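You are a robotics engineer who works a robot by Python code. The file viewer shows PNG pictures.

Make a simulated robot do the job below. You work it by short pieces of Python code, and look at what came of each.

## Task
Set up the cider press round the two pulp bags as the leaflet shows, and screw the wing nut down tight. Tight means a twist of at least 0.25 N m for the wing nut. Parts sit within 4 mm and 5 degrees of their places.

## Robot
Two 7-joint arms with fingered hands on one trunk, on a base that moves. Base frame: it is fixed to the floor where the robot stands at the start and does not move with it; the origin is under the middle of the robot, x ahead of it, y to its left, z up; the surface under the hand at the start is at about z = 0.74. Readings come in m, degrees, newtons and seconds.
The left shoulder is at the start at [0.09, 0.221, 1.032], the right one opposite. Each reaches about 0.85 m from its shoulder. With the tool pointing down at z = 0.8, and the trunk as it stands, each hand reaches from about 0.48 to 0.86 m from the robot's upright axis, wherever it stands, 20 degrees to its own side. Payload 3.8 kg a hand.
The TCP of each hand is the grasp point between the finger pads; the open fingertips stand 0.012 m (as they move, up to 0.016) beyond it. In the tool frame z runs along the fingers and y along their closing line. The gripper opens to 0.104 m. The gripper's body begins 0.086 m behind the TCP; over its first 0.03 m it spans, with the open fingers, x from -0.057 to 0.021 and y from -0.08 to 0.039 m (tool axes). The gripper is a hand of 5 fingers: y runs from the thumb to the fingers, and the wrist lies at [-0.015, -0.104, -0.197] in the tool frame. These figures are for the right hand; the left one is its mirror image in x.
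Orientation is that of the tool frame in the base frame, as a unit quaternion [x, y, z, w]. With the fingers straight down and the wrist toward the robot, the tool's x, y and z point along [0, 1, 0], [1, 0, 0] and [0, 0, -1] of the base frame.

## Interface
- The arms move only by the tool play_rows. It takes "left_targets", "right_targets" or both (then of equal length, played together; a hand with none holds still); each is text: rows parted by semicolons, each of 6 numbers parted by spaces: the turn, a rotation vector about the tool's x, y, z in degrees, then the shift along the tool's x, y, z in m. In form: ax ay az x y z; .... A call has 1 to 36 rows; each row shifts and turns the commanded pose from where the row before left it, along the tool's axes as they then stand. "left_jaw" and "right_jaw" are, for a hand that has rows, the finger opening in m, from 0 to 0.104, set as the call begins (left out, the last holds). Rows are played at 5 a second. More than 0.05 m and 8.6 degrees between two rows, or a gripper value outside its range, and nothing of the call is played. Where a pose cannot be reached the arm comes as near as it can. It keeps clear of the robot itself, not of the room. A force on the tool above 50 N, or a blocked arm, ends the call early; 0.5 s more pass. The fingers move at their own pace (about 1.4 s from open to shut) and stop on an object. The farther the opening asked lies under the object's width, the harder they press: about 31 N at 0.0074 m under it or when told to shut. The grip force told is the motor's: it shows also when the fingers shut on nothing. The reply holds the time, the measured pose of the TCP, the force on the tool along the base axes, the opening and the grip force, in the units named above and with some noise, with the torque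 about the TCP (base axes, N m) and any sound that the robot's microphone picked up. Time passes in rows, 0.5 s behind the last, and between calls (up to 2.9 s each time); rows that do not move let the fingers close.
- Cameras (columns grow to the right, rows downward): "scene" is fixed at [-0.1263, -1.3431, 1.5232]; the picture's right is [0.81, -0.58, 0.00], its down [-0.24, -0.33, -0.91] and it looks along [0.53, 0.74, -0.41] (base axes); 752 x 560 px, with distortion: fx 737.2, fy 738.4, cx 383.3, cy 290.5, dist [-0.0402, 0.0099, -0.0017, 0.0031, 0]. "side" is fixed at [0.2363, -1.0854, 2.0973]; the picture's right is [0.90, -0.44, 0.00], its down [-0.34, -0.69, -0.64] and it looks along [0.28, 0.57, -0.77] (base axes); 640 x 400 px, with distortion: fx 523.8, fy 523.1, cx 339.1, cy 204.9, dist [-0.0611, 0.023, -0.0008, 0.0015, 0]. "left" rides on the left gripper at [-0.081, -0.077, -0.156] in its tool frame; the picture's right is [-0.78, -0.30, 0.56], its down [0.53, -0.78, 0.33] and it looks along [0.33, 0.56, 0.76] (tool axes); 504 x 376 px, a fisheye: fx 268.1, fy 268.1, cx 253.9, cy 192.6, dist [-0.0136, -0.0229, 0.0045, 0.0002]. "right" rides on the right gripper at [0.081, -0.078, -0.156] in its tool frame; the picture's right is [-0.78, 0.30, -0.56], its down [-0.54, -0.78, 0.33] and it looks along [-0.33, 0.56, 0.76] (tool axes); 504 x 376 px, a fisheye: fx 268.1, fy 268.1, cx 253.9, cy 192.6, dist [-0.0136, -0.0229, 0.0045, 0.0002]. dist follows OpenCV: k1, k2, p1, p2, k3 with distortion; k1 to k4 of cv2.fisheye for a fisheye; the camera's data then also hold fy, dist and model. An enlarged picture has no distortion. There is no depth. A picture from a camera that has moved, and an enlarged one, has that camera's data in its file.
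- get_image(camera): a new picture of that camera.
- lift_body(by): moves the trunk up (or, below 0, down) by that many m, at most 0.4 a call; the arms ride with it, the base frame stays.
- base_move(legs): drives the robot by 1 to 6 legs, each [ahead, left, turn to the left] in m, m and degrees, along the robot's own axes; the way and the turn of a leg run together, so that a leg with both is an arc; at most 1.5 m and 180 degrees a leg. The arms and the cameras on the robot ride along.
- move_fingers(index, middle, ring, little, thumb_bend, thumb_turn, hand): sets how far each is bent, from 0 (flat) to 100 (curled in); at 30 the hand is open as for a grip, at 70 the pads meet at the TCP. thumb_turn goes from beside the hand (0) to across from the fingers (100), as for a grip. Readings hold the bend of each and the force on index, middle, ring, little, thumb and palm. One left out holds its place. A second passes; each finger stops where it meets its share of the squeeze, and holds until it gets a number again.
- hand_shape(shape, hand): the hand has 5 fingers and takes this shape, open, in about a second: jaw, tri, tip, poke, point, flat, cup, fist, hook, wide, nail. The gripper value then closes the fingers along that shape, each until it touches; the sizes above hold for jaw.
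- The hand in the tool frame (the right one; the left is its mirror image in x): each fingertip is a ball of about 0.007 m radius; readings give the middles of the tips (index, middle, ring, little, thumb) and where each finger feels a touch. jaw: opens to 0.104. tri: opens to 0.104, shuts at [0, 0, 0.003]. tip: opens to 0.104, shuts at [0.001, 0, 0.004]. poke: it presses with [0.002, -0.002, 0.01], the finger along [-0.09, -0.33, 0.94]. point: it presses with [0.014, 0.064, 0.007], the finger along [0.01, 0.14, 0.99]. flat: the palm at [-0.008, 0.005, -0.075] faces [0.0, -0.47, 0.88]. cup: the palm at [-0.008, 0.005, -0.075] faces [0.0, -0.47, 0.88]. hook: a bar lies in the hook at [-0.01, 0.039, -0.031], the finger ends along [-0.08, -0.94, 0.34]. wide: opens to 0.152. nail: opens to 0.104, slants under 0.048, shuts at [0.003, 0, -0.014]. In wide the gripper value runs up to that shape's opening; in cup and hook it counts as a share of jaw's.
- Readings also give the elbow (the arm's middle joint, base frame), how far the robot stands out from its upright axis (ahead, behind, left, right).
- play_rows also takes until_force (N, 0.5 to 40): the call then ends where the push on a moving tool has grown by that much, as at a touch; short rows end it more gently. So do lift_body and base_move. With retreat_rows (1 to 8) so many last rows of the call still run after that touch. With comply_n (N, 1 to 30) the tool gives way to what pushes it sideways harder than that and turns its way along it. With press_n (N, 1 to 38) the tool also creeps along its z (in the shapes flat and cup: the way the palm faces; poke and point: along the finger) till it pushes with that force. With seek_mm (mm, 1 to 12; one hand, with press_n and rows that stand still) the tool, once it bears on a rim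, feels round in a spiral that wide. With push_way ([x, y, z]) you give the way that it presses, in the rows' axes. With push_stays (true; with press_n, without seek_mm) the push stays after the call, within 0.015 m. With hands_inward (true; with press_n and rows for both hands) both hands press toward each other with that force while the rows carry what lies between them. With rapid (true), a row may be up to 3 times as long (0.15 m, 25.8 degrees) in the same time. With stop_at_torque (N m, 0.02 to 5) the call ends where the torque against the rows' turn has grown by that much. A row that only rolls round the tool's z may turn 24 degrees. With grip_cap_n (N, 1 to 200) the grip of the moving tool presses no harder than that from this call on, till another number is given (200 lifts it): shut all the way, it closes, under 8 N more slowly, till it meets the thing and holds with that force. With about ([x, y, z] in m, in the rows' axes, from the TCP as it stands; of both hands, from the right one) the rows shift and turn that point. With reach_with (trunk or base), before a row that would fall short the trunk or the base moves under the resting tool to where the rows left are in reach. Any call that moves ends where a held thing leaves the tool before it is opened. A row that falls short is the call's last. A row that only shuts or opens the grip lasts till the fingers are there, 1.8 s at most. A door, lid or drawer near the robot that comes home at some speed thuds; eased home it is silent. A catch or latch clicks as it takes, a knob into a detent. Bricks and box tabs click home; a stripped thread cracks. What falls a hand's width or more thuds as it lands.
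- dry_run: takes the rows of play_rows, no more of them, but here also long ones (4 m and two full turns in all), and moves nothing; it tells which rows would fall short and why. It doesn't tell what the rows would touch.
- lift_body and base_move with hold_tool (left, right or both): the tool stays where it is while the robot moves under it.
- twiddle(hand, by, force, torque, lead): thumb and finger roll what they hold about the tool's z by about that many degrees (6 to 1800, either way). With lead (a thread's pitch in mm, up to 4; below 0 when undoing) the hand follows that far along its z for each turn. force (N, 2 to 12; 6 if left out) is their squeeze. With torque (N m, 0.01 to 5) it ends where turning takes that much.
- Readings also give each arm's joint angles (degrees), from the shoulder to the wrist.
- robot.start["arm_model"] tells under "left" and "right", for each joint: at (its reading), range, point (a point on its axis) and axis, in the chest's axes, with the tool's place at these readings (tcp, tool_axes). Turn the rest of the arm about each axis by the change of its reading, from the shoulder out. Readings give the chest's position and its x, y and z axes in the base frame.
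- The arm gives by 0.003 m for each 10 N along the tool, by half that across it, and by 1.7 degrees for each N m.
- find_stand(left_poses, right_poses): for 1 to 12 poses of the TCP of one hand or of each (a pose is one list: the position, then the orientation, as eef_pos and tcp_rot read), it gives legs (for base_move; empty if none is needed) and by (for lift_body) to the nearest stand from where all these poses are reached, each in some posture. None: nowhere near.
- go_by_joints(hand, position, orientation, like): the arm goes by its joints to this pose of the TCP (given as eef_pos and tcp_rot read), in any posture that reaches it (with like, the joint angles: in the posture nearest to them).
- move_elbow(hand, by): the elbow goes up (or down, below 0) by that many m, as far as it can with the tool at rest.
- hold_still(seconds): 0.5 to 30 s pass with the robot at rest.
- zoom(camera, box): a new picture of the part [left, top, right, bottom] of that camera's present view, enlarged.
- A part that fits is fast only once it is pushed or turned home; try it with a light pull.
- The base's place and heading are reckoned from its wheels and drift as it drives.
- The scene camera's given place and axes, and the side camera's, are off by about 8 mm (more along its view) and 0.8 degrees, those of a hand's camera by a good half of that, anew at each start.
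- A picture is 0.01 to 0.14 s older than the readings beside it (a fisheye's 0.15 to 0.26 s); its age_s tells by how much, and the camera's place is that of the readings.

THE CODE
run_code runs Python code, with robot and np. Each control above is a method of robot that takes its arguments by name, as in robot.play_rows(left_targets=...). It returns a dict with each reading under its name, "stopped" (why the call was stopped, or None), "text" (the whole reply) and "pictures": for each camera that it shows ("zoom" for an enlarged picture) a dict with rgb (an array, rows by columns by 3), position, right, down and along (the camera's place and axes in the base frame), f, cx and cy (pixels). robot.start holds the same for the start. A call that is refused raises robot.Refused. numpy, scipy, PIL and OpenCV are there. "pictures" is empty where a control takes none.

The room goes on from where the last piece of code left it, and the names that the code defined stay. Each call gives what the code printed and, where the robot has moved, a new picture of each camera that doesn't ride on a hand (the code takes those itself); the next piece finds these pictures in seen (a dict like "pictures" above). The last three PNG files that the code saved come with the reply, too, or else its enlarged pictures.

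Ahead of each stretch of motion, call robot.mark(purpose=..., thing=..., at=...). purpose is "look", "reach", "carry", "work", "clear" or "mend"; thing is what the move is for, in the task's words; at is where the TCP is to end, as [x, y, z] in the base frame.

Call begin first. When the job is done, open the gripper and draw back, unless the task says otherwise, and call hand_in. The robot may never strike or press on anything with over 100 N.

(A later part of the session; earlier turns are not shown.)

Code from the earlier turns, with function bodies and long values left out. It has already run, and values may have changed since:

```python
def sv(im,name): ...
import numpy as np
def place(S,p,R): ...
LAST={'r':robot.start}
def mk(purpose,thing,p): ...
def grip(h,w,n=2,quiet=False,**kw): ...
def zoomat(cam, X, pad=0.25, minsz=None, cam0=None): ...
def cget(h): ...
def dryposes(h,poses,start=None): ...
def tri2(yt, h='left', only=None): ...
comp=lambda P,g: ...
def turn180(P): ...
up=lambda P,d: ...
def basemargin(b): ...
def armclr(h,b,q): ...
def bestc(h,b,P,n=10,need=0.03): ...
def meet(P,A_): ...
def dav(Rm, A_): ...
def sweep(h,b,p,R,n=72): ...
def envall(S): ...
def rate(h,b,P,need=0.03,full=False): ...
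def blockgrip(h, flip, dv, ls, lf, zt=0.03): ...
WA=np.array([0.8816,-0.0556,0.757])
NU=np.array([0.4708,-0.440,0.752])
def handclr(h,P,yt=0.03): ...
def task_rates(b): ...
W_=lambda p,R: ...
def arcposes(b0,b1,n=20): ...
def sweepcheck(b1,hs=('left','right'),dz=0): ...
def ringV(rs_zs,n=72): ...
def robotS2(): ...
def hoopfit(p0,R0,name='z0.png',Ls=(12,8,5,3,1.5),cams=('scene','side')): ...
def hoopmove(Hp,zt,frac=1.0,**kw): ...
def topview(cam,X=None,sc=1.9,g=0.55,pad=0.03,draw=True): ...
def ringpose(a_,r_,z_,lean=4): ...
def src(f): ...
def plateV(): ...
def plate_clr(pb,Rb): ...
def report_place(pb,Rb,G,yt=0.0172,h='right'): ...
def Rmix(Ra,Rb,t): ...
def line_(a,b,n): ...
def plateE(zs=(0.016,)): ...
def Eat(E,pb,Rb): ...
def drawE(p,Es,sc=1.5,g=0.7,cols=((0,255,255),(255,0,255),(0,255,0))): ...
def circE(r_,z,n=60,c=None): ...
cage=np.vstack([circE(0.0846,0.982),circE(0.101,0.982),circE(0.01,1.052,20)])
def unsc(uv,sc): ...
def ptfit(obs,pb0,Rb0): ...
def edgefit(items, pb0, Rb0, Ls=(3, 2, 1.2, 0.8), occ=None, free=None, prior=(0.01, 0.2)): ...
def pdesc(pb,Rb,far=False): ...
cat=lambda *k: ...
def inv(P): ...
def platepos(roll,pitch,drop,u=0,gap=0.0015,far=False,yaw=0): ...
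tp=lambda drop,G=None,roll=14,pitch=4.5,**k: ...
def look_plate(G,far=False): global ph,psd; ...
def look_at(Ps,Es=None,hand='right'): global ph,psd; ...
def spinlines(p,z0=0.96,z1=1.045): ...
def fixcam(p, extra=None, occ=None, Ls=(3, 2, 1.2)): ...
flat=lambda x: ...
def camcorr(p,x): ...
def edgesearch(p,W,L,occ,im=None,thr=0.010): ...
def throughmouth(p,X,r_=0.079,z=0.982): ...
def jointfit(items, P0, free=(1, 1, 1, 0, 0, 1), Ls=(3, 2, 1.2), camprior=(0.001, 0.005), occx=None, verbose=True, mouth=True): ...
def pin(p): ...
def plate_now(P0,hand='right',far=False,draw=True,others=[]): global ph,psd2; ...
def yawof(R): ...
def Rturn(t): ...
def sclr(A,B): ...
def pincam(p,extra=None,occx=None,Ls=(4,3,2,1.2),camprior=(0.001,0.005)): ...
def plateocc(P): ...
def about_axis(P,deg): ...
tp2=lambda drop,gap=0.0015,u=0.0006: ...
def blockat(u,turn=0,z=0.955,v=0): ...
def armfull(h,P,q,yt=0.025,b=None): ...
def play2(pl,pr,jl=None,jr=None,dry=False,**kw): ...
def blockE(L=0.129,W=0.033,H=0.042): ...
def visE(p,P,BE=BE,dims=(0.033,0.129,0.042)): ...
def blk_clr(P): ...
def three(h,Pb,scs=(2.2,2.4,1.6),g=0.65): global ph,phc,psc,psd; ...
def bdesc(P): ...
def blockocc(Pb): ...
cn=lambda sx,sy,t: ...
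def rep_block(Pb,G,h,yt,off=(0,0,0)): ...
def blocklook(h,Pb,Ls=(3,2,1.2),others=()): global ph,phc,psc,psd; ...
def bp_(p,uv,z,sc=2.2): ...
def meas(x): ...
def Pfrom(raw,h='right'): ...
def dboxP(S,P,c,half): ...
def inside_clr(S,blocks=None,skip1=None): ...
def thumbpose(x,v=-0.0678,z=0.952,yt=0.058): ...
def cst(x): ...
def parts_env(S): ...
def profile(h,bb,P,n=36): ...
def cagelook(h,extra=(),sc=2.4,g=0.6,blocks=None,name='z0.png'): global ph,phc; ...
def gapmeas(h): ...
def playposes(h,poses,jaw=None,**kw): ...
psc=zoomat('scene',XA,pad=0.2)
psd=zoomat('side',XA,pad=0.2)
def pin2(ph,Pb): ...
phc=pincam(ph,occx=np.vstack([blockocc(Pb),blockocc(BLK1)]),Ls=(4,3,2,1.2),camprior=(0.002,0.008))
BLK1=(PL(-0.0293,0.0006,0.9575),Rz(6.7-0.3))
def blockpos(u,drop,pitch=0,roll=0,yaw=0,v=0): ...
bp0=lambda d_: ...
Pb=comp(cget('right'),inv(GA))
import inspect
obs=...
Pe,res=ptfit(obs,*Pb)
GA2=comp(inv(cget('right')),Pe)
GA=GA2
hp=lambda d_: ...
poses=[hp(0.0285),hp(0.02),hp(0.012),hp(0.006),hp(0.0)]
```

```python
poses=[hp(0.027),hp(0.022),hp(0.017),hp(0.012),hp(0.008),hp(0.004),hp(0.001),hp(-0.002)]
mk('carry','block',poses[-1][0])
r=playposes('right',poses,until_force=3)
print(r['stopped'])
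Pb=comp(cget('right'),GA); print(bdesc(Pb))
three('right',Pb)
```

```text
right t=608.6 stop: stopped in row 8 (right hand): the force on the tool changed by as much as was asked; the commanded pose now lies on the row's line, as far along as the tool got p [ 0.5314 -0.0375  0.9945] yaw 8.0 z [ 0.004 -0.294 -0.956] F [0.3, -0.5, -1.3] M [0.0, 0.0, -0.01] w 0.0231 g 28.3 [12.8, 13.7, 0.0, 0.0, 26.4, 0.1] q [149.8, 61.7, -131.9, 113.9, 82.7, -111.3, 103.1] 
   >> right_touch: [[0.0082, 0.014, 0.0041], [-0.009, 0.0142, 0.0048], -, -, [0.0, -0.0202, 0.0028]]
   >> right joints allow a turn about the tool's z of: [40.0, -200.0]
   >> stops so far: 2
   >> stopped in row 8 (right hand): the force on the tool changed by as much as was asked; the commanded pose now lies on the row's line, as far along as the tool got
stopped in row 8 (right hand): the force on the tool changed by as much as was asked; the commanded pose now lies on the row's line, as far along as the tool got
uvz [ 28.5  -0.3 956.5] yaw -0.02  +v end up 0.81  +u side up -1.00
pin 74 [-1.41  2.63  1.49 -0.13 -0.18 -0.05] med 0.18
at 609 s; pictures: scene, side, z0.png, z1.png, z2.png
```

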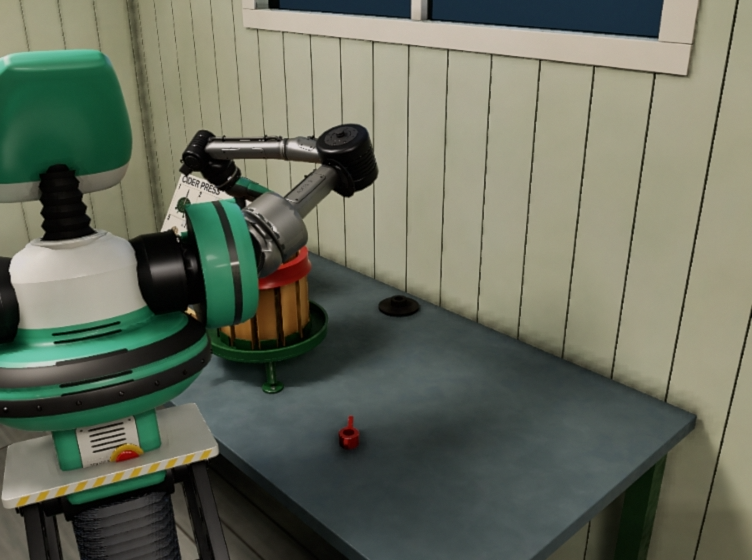

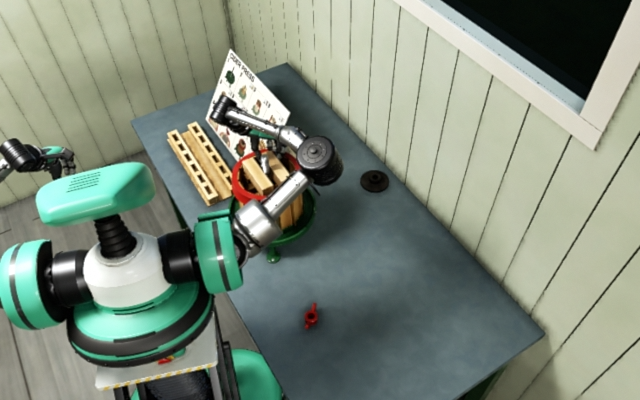

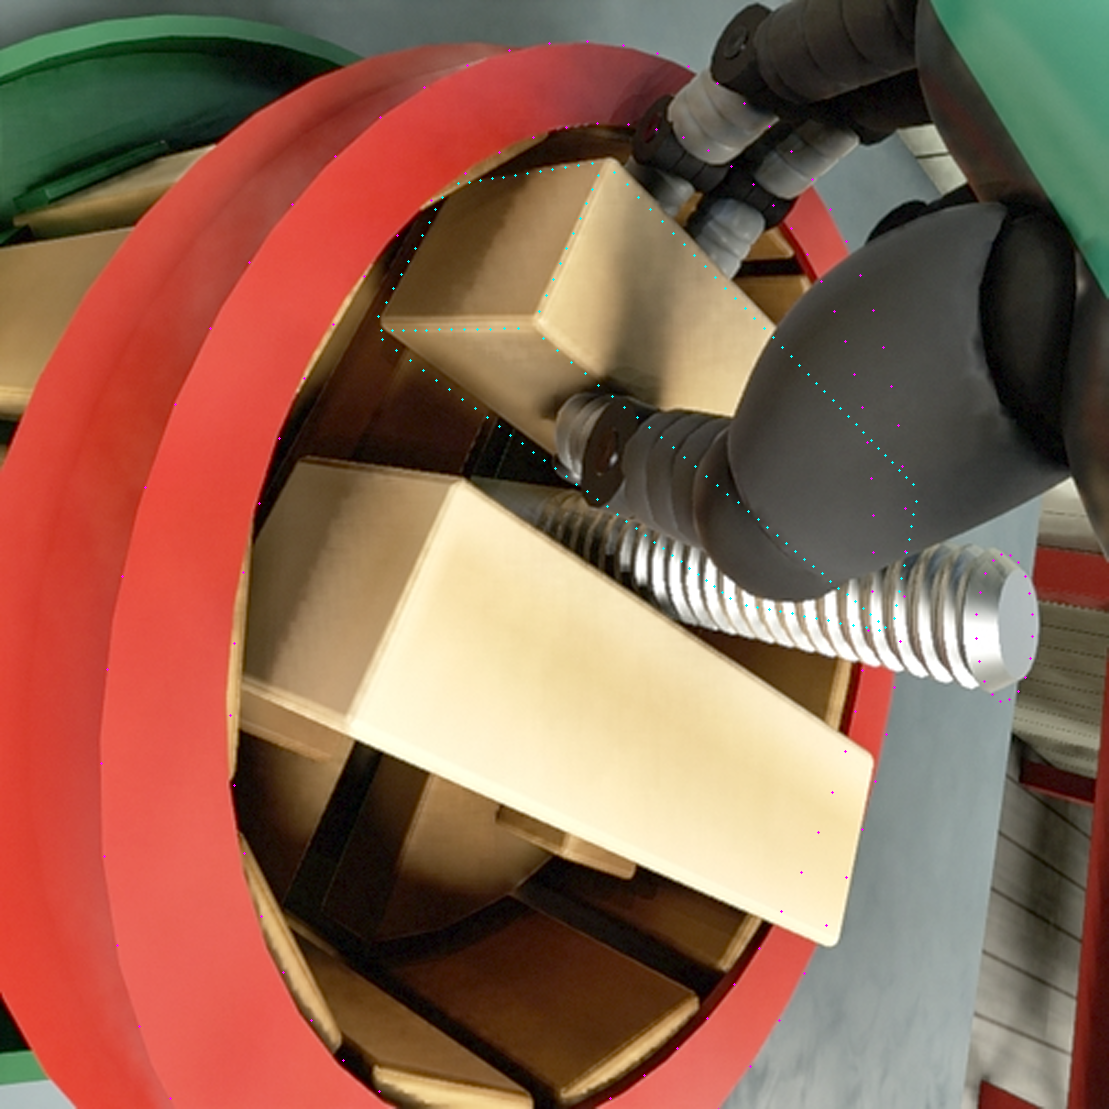

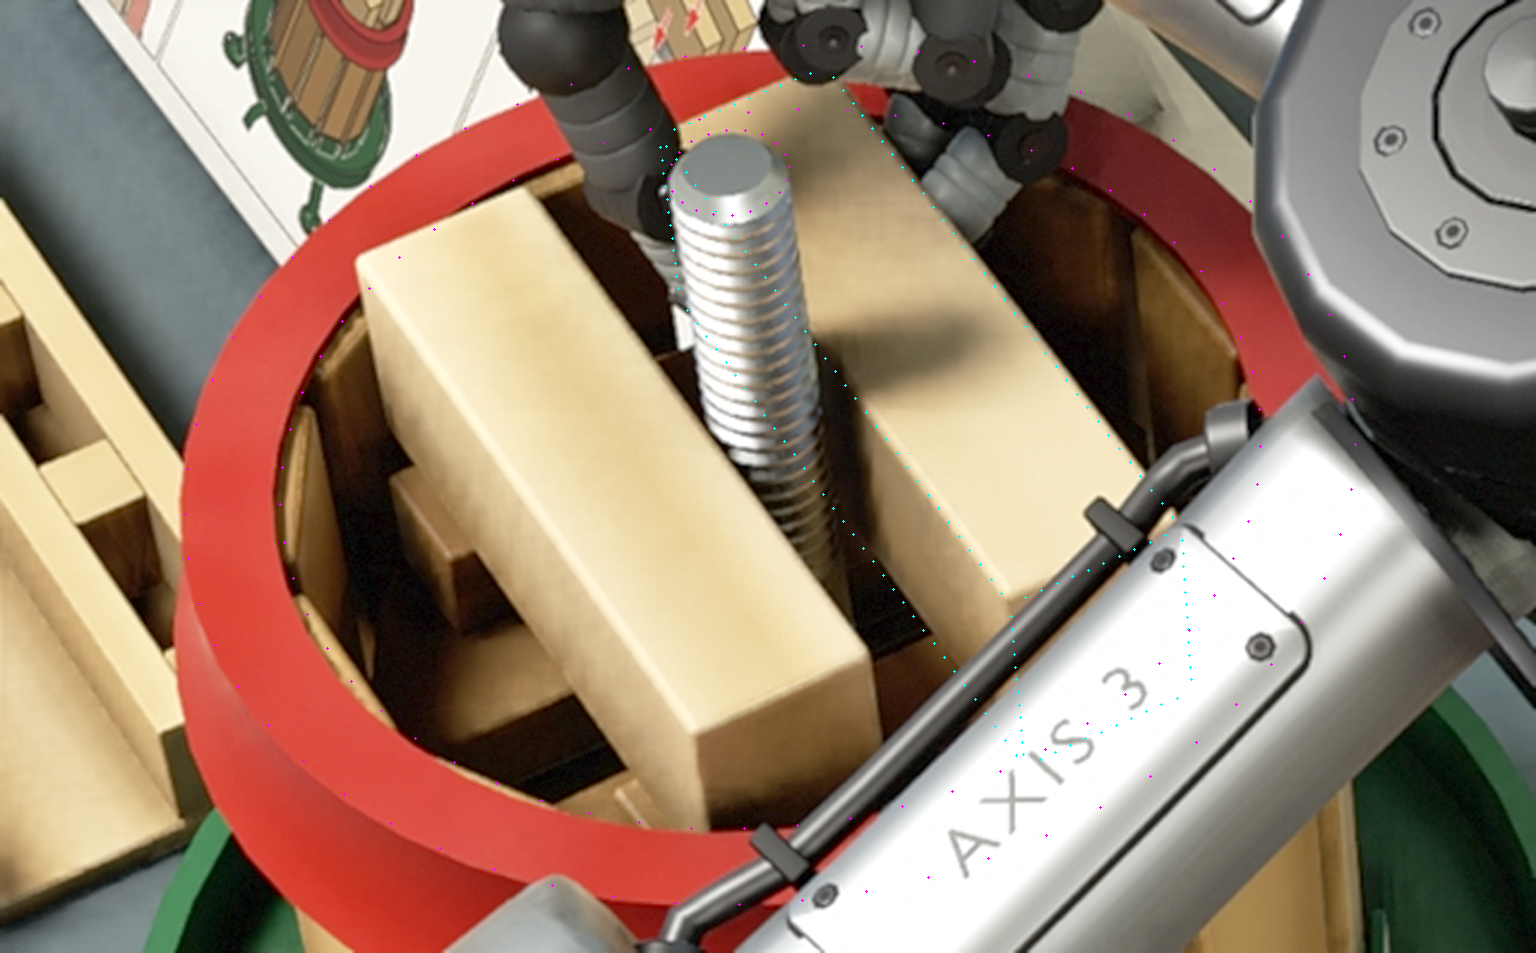

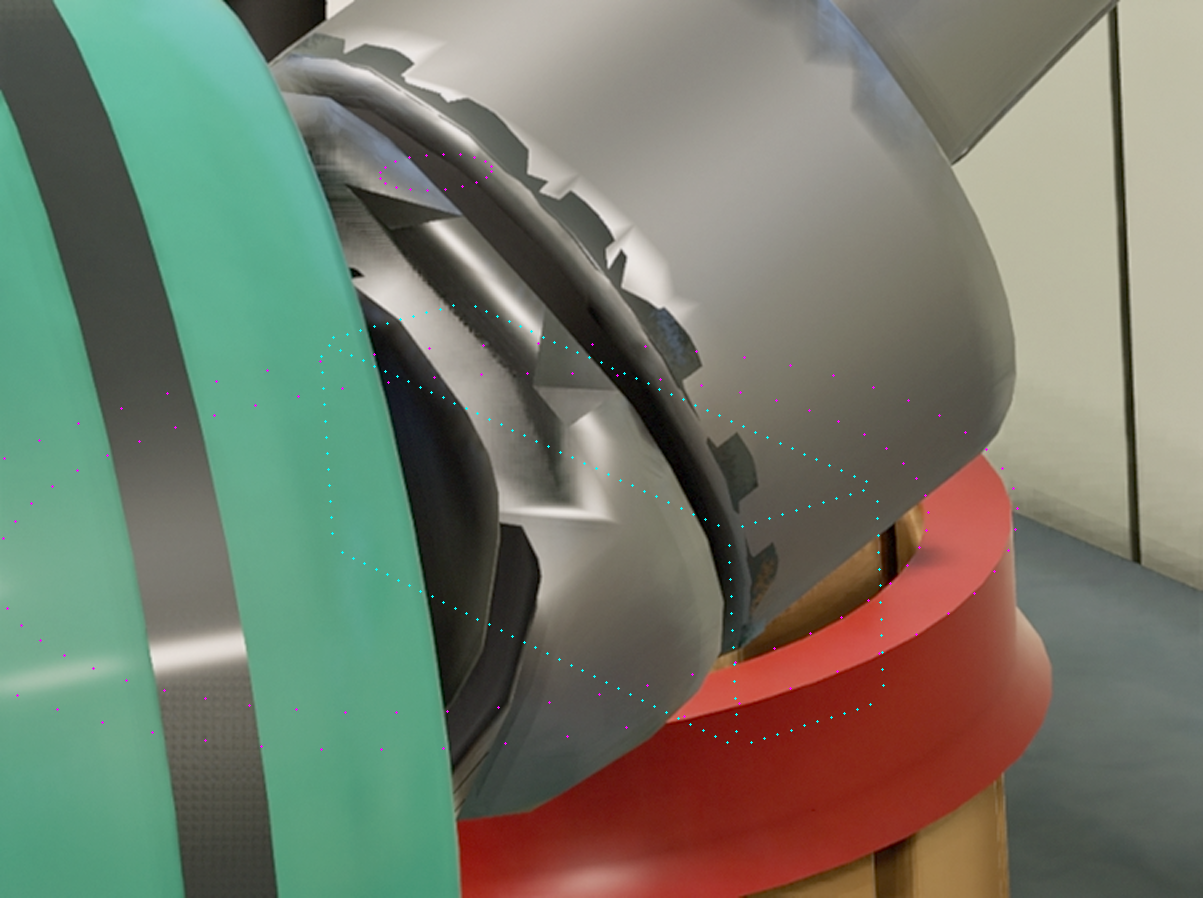

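```python
obs=[(psd,cn(-1,-1,1),unsc((1008,598),2.4))]+[(phc,c_,unsc(uv,2.2)) for c_,uv in [(cn(1,1,1),(609,160)),(cn(-1,1,1),(538,322)),(cn(-1,1,0),(384,324))]]
Pe,res=ptfit(obs,*Pb); print(bdesc(Pb)); print(bdesc(Pe)); print(res); print({k_:round(v_*1e3,1) for k_,v_ in blk_clr(Pe).items()})
oc=np.vstack([blockocc(BLK1)])
Pe2,cs_=jointfit([(p,visE(p,Pe),None) for p in (phc,psd)],Pe,free=(1,)*6,Ls=(2,1.5,1.2),occx=oc); print(bdesc(Pe2))
for i,(p,sc) in enumerate(zip((phc,psd),(2.2,2.4))): sv(drawE(p,[Eat(visE(p,Pe),*Pe),cage],sc=sc,g=0.65),'z%d.png'%i)
```

```text
uvz [ 28.5  -0.3 956.5] yaw -0.02  +v end up 0.81  +u side up -1.00
uvz [ 29.2  -1.1 957.7] yaw -0.73  +v end up 0.18  +u side up -0.54
[[ 0.1 -0.1]
 [ 0.2  0.4]
 [-0.1 -0.3]
 [-0.2  0. ]]
{'spin': 2.8, 'stave': 1.1, 'hoop': 4.8}
n [62, 30] med 0.30 cams []
uvz [ 29.4  -0.9 959. ] yaw -1.41  +v end up -1.07  +u side up 0.75
at 609 s; pictures: z0.png, z1.png
```

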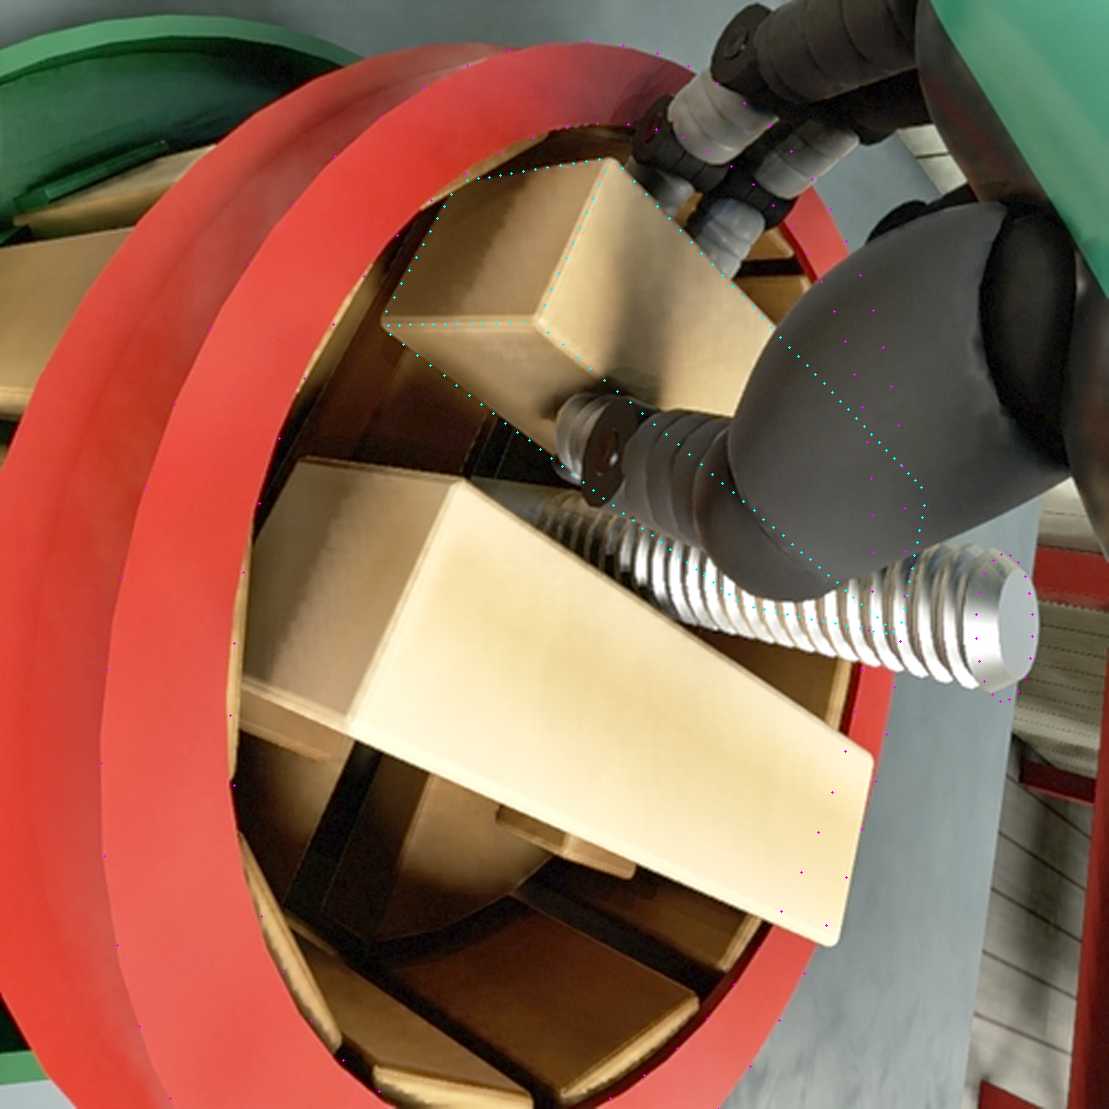

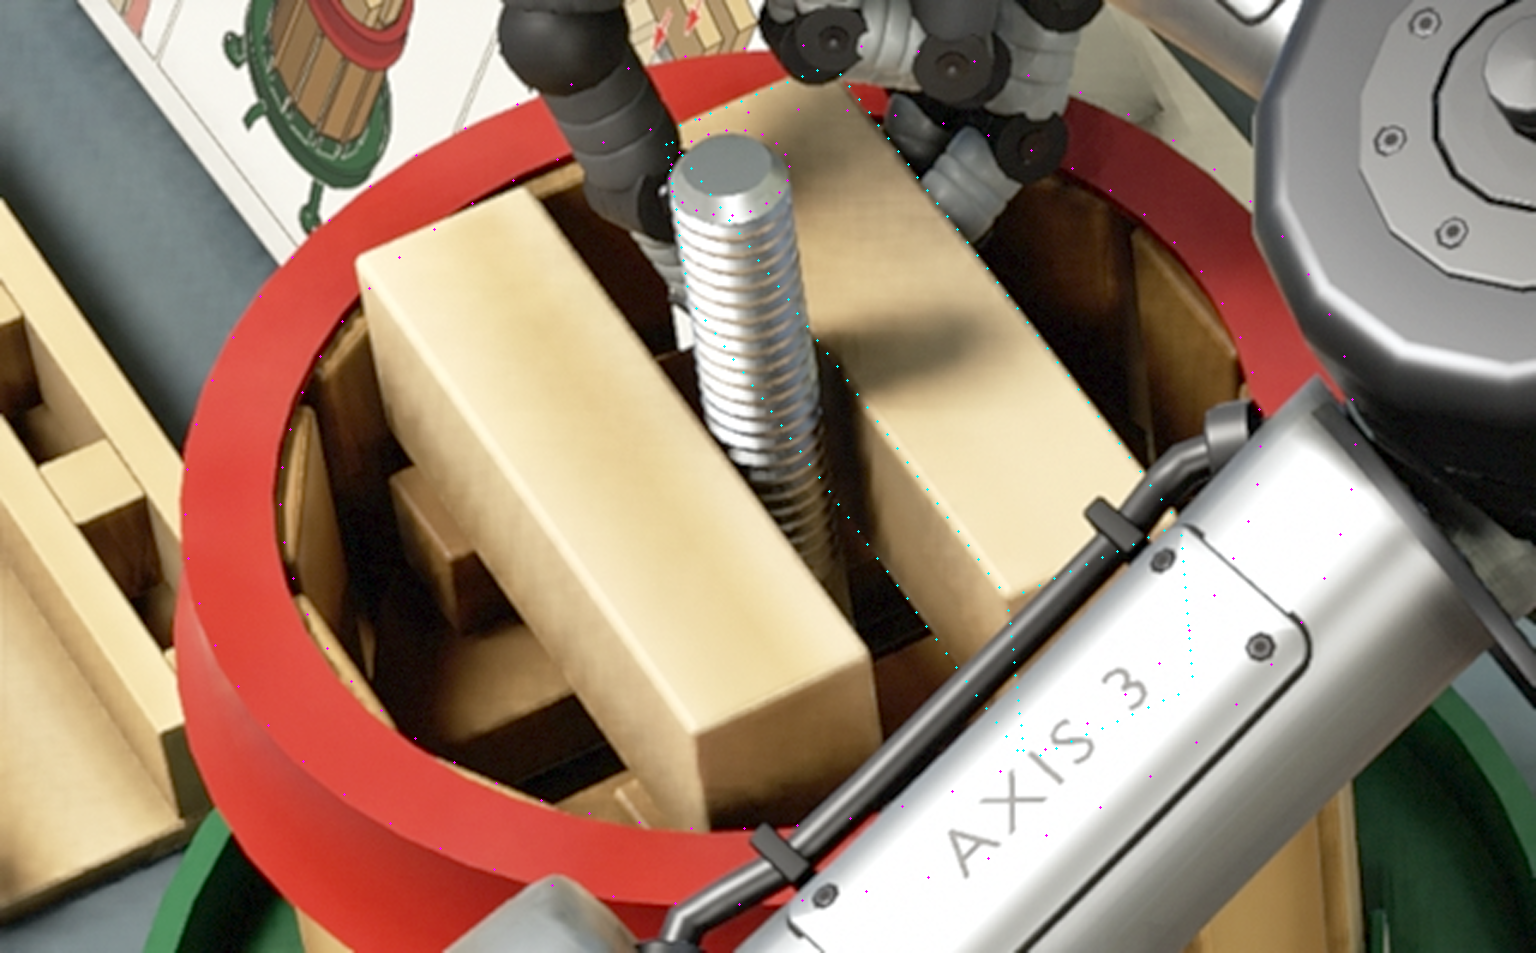

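```python
P0=cget('right')
mk('clear','block',P0[0])
r=grip('right',0.036,n=4)
print(r['right_finger forces'],r['right_fingertips'])
pw1=zoomat('side',np.array([WA+[0.05,0,0],WA-[0.05,0,0],WA+[0,0.05,0],WA-[0,0.05,0]]),pad=0.03)
pw2=zoomat('scene',np.array([WA+[0.05,0,0],WA-[0.05,0,0],WA+[0,0.05,0],WA-[0,0.05,0]]),pad=0.03)
three('right',Pe)
sv(drawE(pw2,[],sc=1.5,g=0.5),'z2.png')
```

```text
right t=610.5 stop: None p [ 0.5312 -0.0375  0.995 ] yaw 7.9 z [ 0.006 -0.291 -0.957] F [-0.1, 0.4, -0.2] M [-0.01, -0.03, 0.03] w 0.0359 g 0.0 [0.0, 0.0, 0.1, 0.1, 0.5, 0.0] q [149.8, 61.6, -131.9, 113.9, 82.8, -111.3, 103.0] 
   >> left_mean force: [-0.06, 0.01, 0.03]
   >> right_mean force: [-0.2, -0.05, -0.27]
   >> right_touch: [-, -, -, -, [-0.0012, -0.0188, 0.0031]]
   >> right joints allow a turn about the tool's z of: [40.0, -200.0]
   >> stops so far: 2
[0.0, 0.0, 0.1, 0.1, 0.5, 0.0] [[0.0095, 0.0246, 0.0046], [-0.009, 0.025, 0.0049], [-0.0251, -0.0073, -0.055], [-0.0356, -0.0076, -0.0626], [-0.0003, -0.0255, 0.0034]]
pin 81 [-1.62  2.44  1.65 -0.09 -0.22 -0.05] med 0.18
at 611 s; pictures: scene, side, z0.png, z1.png, z2.png
```

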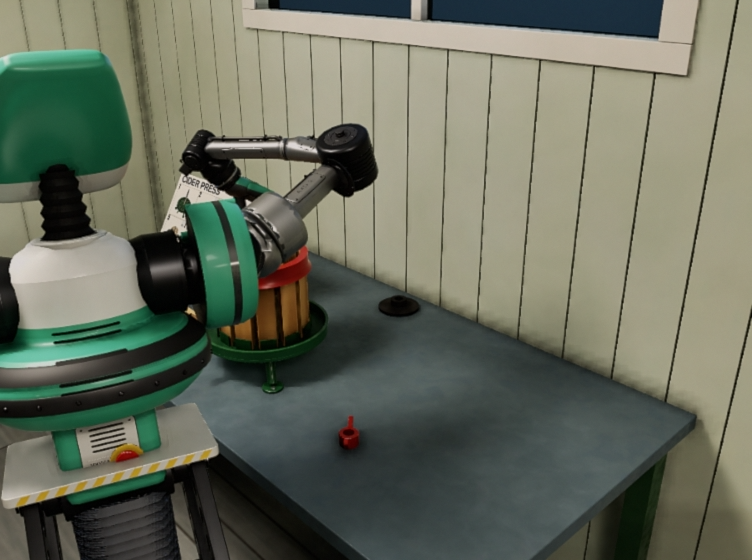

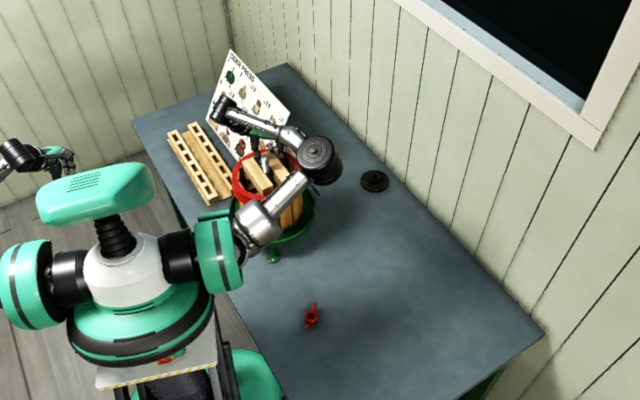

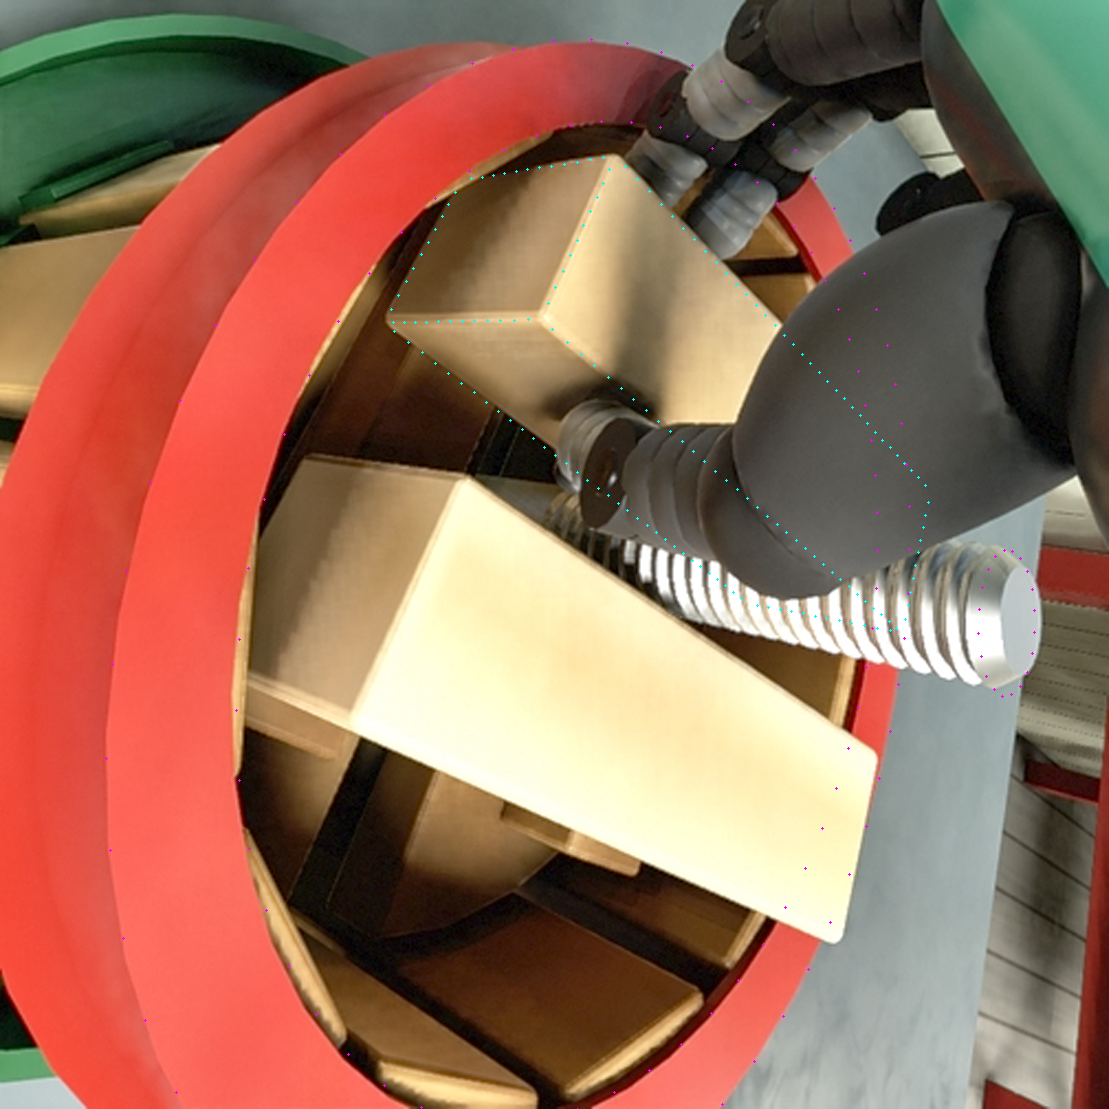

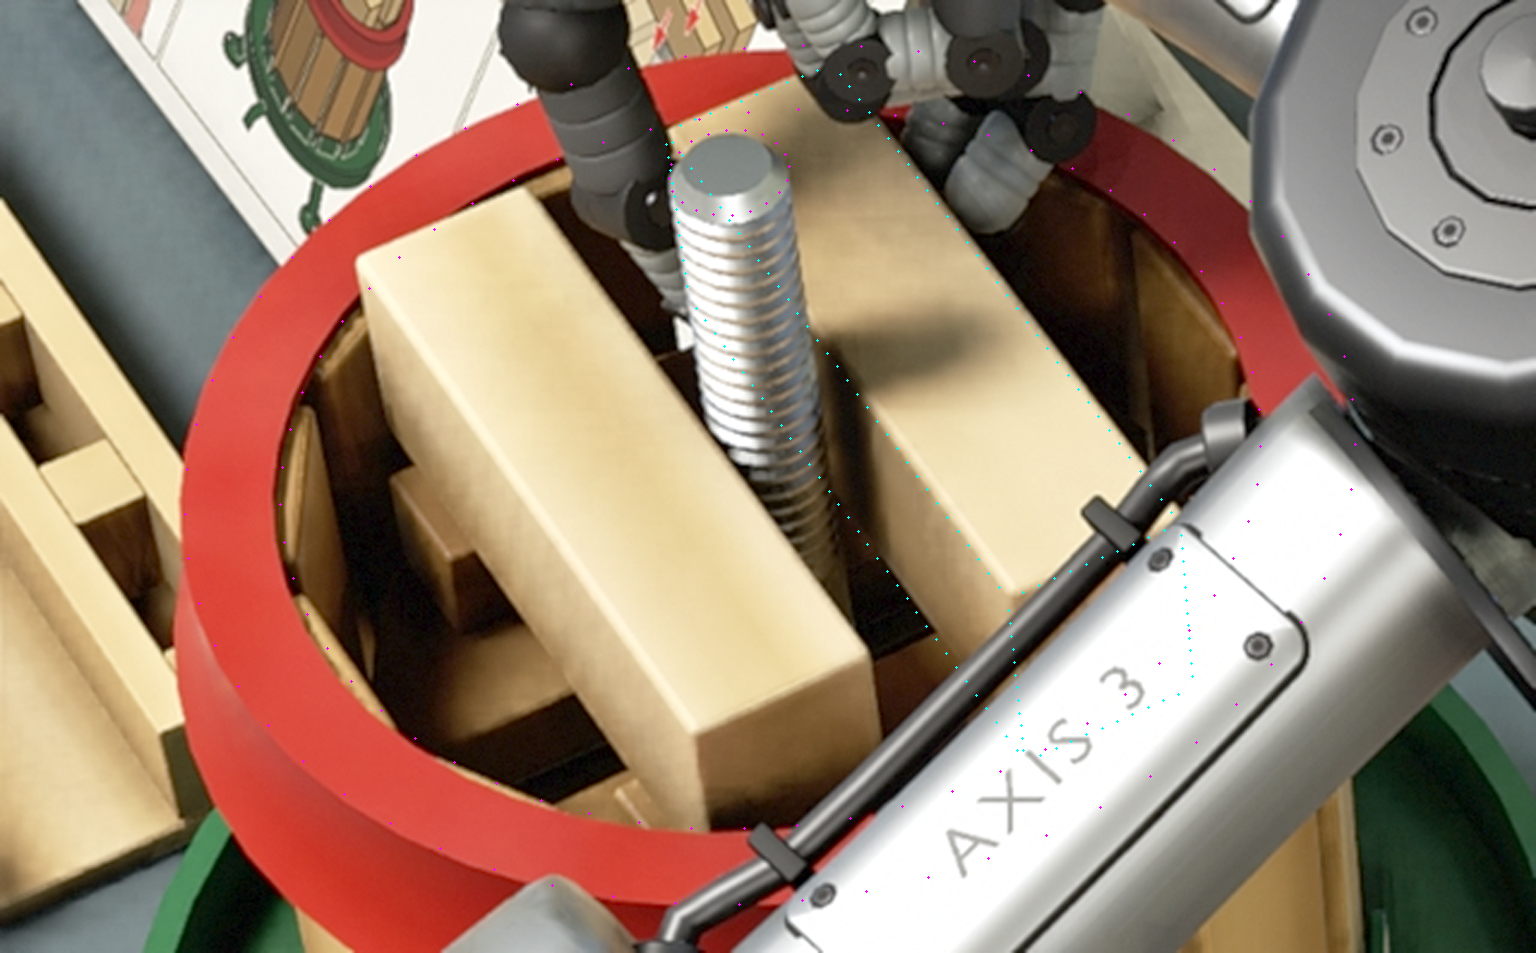

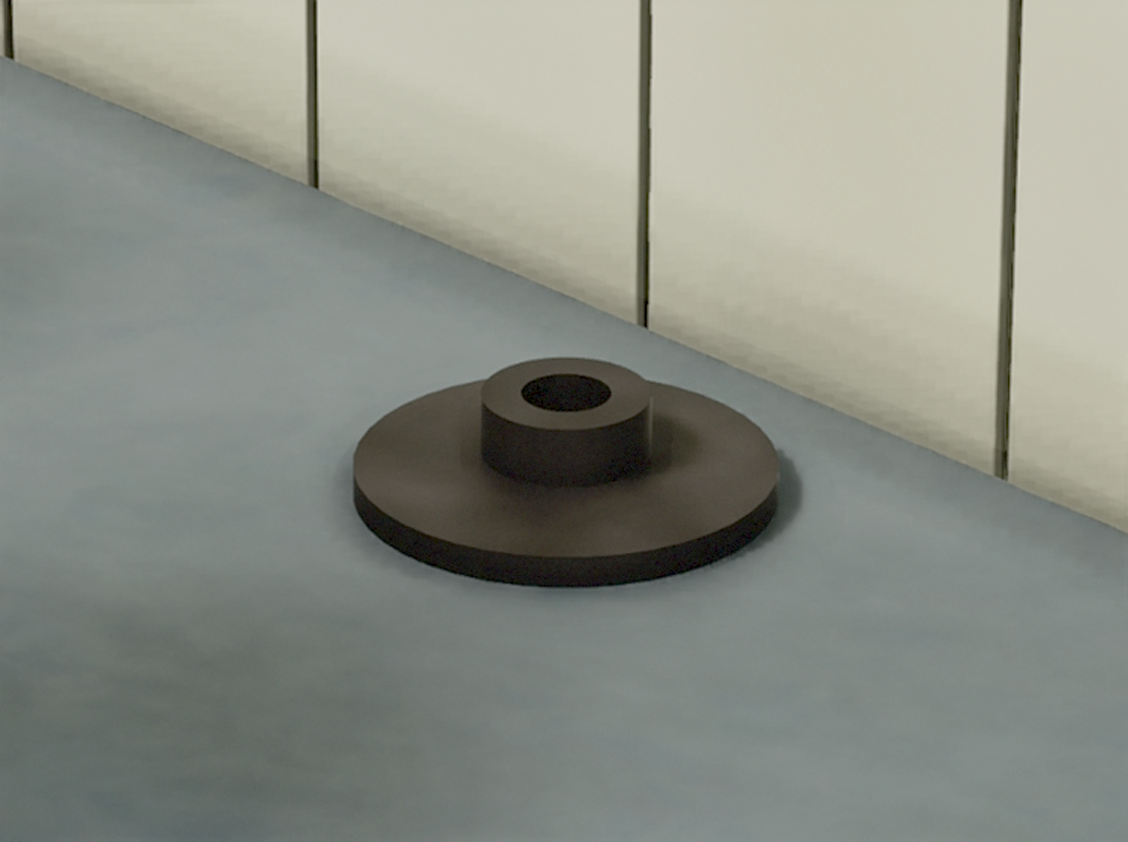

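```python
BLK2=Pe
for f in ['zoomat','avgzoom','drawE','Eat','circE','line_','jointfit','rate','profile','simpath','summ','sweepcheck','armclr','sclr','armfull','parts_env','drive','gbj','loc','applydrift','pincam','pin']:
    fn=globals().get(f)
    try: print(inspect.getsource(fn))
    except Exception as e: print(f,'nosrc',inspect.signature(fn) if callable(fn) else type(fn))
box=lambda c,r: np.array([c+[r,0,0],c-[r,0,0],c+[0,r,0],c-[0,r,0]])
pn1=zoomat('side',box(NU,0.04),pad=0.01); pn2=zoomat('scene',box(NU,0.04),pad=0.01)
sv(drawE(pn1,[],sc=1.5,g=0.6),'z0.png'); sv(drawE(pn2,[],sc=1.5,g=0.6),'z1.png'); sv(drawE(pw1,[],sc=1.5,g=0.5),'z2.png')
```

```text
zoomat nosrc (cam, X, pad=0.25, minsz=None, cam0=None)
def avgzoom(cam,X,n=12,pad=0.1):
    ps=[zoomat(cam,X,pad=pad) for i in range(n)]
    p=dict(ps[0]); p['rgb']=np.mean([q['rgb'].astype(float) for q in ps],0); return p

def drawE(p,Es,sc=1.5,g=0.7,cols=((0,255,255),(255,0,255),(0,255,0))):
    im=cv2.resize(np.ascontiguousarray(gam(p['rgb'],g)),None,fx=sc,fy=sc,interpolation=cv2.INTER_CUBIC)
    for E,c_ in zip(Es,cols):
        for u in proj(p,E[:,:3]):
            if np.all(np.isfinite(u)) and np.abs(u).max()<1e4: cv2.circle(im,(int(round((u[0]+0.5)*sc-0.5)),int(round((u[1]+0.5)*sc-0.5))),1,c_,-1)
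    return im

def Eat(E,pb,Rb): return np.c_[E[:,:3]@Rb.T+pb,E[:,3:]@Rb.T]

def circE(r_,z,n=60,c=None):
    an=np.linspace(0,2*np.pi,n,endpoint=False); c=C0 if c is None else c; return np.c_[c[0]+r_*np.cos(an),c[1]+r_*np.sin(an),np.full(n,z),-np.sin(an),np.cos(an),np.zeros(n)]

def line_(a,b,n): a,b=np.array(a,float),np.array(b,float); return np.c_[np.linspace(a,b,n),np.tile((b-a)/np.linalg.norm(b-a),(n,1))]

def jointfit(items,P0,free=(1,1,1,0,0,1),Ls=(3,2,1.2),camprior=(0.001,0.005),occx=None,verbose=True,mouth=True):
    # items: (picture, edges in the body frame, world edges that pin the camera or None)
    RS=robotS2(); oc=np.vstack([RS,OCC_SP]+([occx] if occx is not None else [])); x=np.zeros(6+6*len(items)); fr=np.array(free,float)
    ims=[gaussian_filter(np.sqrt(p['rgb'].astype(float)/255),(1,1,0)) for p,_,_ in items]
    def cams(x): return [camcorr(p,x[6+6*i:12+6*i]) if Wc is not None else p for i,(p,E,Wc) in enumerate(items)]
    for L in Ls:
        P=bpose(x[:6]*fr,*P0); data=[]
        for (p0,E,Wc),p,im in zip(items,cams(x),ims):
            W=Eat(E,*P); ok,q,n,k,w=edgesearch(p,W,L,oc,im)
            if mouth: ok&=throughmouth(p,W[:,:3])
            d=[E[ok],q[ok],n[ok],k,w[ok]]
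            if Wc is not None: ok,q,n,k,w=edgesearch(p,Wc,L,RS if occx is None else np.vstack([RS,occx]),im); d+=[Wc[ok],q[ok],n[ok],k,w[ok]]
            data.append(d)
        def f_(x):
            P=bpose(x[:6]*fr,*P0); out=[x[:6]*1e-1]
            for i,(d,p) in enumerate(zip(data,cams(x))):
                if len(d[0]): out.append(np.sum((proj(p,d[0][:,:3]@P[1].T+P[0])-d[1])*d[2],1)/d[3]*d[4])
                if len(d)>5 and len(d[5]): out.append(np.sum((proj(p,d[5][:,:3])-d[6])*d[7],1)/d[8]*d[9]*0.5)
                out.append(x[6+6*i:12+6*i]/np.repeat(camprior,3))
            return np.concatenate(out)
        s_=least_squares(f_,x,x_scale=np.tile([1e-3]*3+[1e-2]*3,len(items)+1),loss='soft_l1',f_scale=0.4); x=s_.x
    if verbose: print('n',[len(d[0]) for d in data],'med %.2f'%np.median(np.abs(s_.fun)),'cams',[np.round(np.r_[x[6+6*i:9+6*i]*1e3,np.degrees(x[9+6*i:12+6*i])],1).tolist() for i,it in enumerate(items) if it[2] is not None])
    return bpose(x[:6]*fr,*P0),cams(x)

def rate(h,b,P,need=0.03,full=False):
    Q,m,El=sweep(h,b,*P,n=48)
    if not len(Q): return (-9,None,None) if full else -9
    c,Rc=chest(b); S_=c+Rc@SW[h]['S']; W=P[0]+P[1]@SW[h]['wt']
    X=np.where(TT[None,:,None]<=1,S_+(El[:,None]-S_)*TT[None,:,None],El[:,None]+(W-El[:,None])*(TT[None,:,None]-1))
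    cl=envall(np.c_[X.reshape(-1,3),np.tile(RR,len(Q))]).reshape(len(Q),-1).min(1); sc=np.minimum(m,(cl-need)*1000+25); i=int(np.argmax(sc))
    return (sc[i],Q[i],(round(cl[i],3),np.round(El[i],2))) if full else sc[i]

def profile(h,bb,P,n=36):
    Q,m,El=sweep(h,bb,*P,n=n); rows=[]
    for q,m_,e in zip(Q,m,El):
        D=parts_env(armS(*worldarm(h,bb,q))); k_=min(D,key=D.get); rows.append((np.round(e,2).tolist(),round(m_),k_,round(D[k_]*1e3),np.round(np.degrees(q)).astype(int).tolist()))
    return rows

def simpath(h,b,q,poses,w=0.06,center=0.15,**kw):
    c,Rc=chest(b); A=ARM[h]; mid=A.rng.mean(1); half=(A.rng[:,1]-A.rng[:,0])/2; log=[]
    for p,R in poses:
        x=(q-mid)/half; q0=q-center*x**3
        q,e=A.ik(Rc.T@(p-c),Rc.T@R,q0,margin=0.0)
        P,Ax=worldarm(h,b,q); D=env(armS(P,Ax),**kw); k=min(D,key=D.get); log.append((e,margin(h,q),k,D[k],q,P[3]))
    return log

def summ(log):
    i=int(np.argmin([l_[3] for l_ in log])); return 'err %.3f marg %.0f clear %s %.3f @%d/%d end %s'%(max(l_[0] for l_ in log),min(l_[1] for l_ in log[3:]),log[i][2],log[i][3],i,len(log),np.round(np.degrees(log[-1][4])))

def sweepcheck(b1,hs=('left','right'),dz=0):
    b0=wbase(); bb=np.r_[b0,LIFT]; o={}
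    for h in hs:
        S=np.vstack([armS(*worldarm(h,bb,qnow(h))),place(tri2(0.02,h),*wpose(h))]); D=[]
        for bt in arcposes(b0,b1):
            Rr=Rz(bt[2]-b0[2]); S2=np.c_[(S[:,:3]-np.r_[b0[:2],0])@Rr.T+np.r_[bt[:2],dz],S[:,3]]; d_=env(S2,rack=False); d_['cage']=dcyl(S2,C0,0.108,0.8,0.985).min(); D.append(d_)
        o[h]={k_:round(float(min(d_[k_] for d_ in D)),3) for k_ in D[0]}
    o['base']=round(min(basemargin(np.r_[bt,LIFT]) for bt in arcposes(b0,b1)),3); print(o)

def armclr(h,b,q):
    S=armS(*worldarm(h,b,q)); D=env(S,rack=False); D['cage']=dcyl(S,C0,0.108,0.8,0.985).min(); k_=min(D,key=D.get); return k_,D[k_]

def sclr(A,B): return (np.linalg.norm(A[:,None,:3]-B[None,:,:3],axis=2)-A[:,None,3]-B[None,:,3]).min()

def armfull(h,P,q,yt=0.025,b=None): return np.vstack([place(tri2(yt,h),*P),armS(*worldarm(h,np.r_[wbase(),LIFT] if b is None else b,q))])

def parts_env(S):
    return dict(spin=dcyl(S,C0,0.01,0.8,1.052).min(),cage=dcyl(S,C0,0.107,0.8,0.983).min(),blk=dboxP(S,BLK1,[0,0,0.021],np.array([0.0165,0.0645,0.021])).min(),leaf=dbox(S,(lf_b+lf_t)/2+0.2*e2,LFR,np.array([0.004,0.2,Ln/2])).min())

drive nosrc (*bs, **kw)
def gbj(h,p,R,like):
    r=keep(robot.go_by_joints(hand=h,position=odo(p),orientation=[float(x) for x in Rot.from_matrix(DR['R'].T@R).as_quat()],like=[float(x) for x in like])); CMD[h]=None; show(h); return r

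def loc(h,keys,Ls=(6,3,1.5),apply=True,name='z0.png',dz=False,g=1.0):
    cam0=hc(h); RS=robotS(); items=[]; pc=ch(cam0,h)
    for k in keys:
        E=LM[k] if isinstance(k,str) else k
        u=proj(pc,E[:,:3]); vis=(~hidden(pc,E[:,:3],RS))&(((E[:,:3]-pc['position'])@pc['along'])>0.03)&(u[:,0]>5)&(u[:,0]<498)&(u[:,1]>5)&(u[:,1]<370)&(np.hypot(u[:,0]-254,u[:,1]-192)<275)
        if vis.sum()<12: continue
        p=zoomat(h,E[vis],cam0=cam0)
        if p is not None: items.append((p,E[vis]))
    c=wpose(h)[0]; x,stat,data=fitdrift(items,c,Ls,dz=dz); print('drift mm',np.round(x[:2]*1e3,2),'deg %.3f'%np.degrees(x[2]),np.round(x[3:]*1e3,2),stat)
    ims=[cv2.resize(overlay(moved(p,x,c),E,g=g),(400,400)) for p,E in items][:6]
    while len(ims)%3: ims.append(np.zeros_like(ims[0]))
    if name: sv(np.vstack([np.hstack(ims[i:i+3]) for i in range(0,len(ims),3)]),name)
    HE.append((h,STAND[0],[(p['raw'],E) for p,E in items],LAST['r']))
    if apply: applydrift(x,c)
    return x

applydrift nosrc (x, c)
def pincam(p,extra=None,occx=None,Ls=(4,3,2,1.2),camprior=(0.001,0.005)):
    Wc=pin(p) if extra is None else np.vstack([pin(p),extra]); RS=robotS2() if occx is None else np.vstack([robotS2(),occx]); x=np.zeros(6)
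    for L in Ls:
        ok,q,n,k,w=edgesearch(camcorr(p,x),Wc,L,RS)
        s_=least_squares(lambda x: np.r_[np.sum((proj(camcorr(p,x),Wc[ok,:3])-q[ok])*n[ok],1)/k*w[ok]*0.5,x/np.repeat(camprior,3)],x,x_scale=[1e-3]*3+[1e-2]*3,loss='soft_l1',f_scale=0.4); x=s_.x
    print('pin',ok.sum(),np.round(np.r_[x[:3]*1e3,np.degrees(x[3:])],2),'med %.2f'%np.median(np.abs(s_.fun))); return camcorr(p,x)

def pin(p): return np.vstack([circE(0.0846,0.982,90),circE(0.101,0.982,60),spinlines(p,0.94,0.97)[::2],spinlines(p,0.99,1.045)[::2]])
at 611 s; pictures: z0.png, z1.png, z2.png
```

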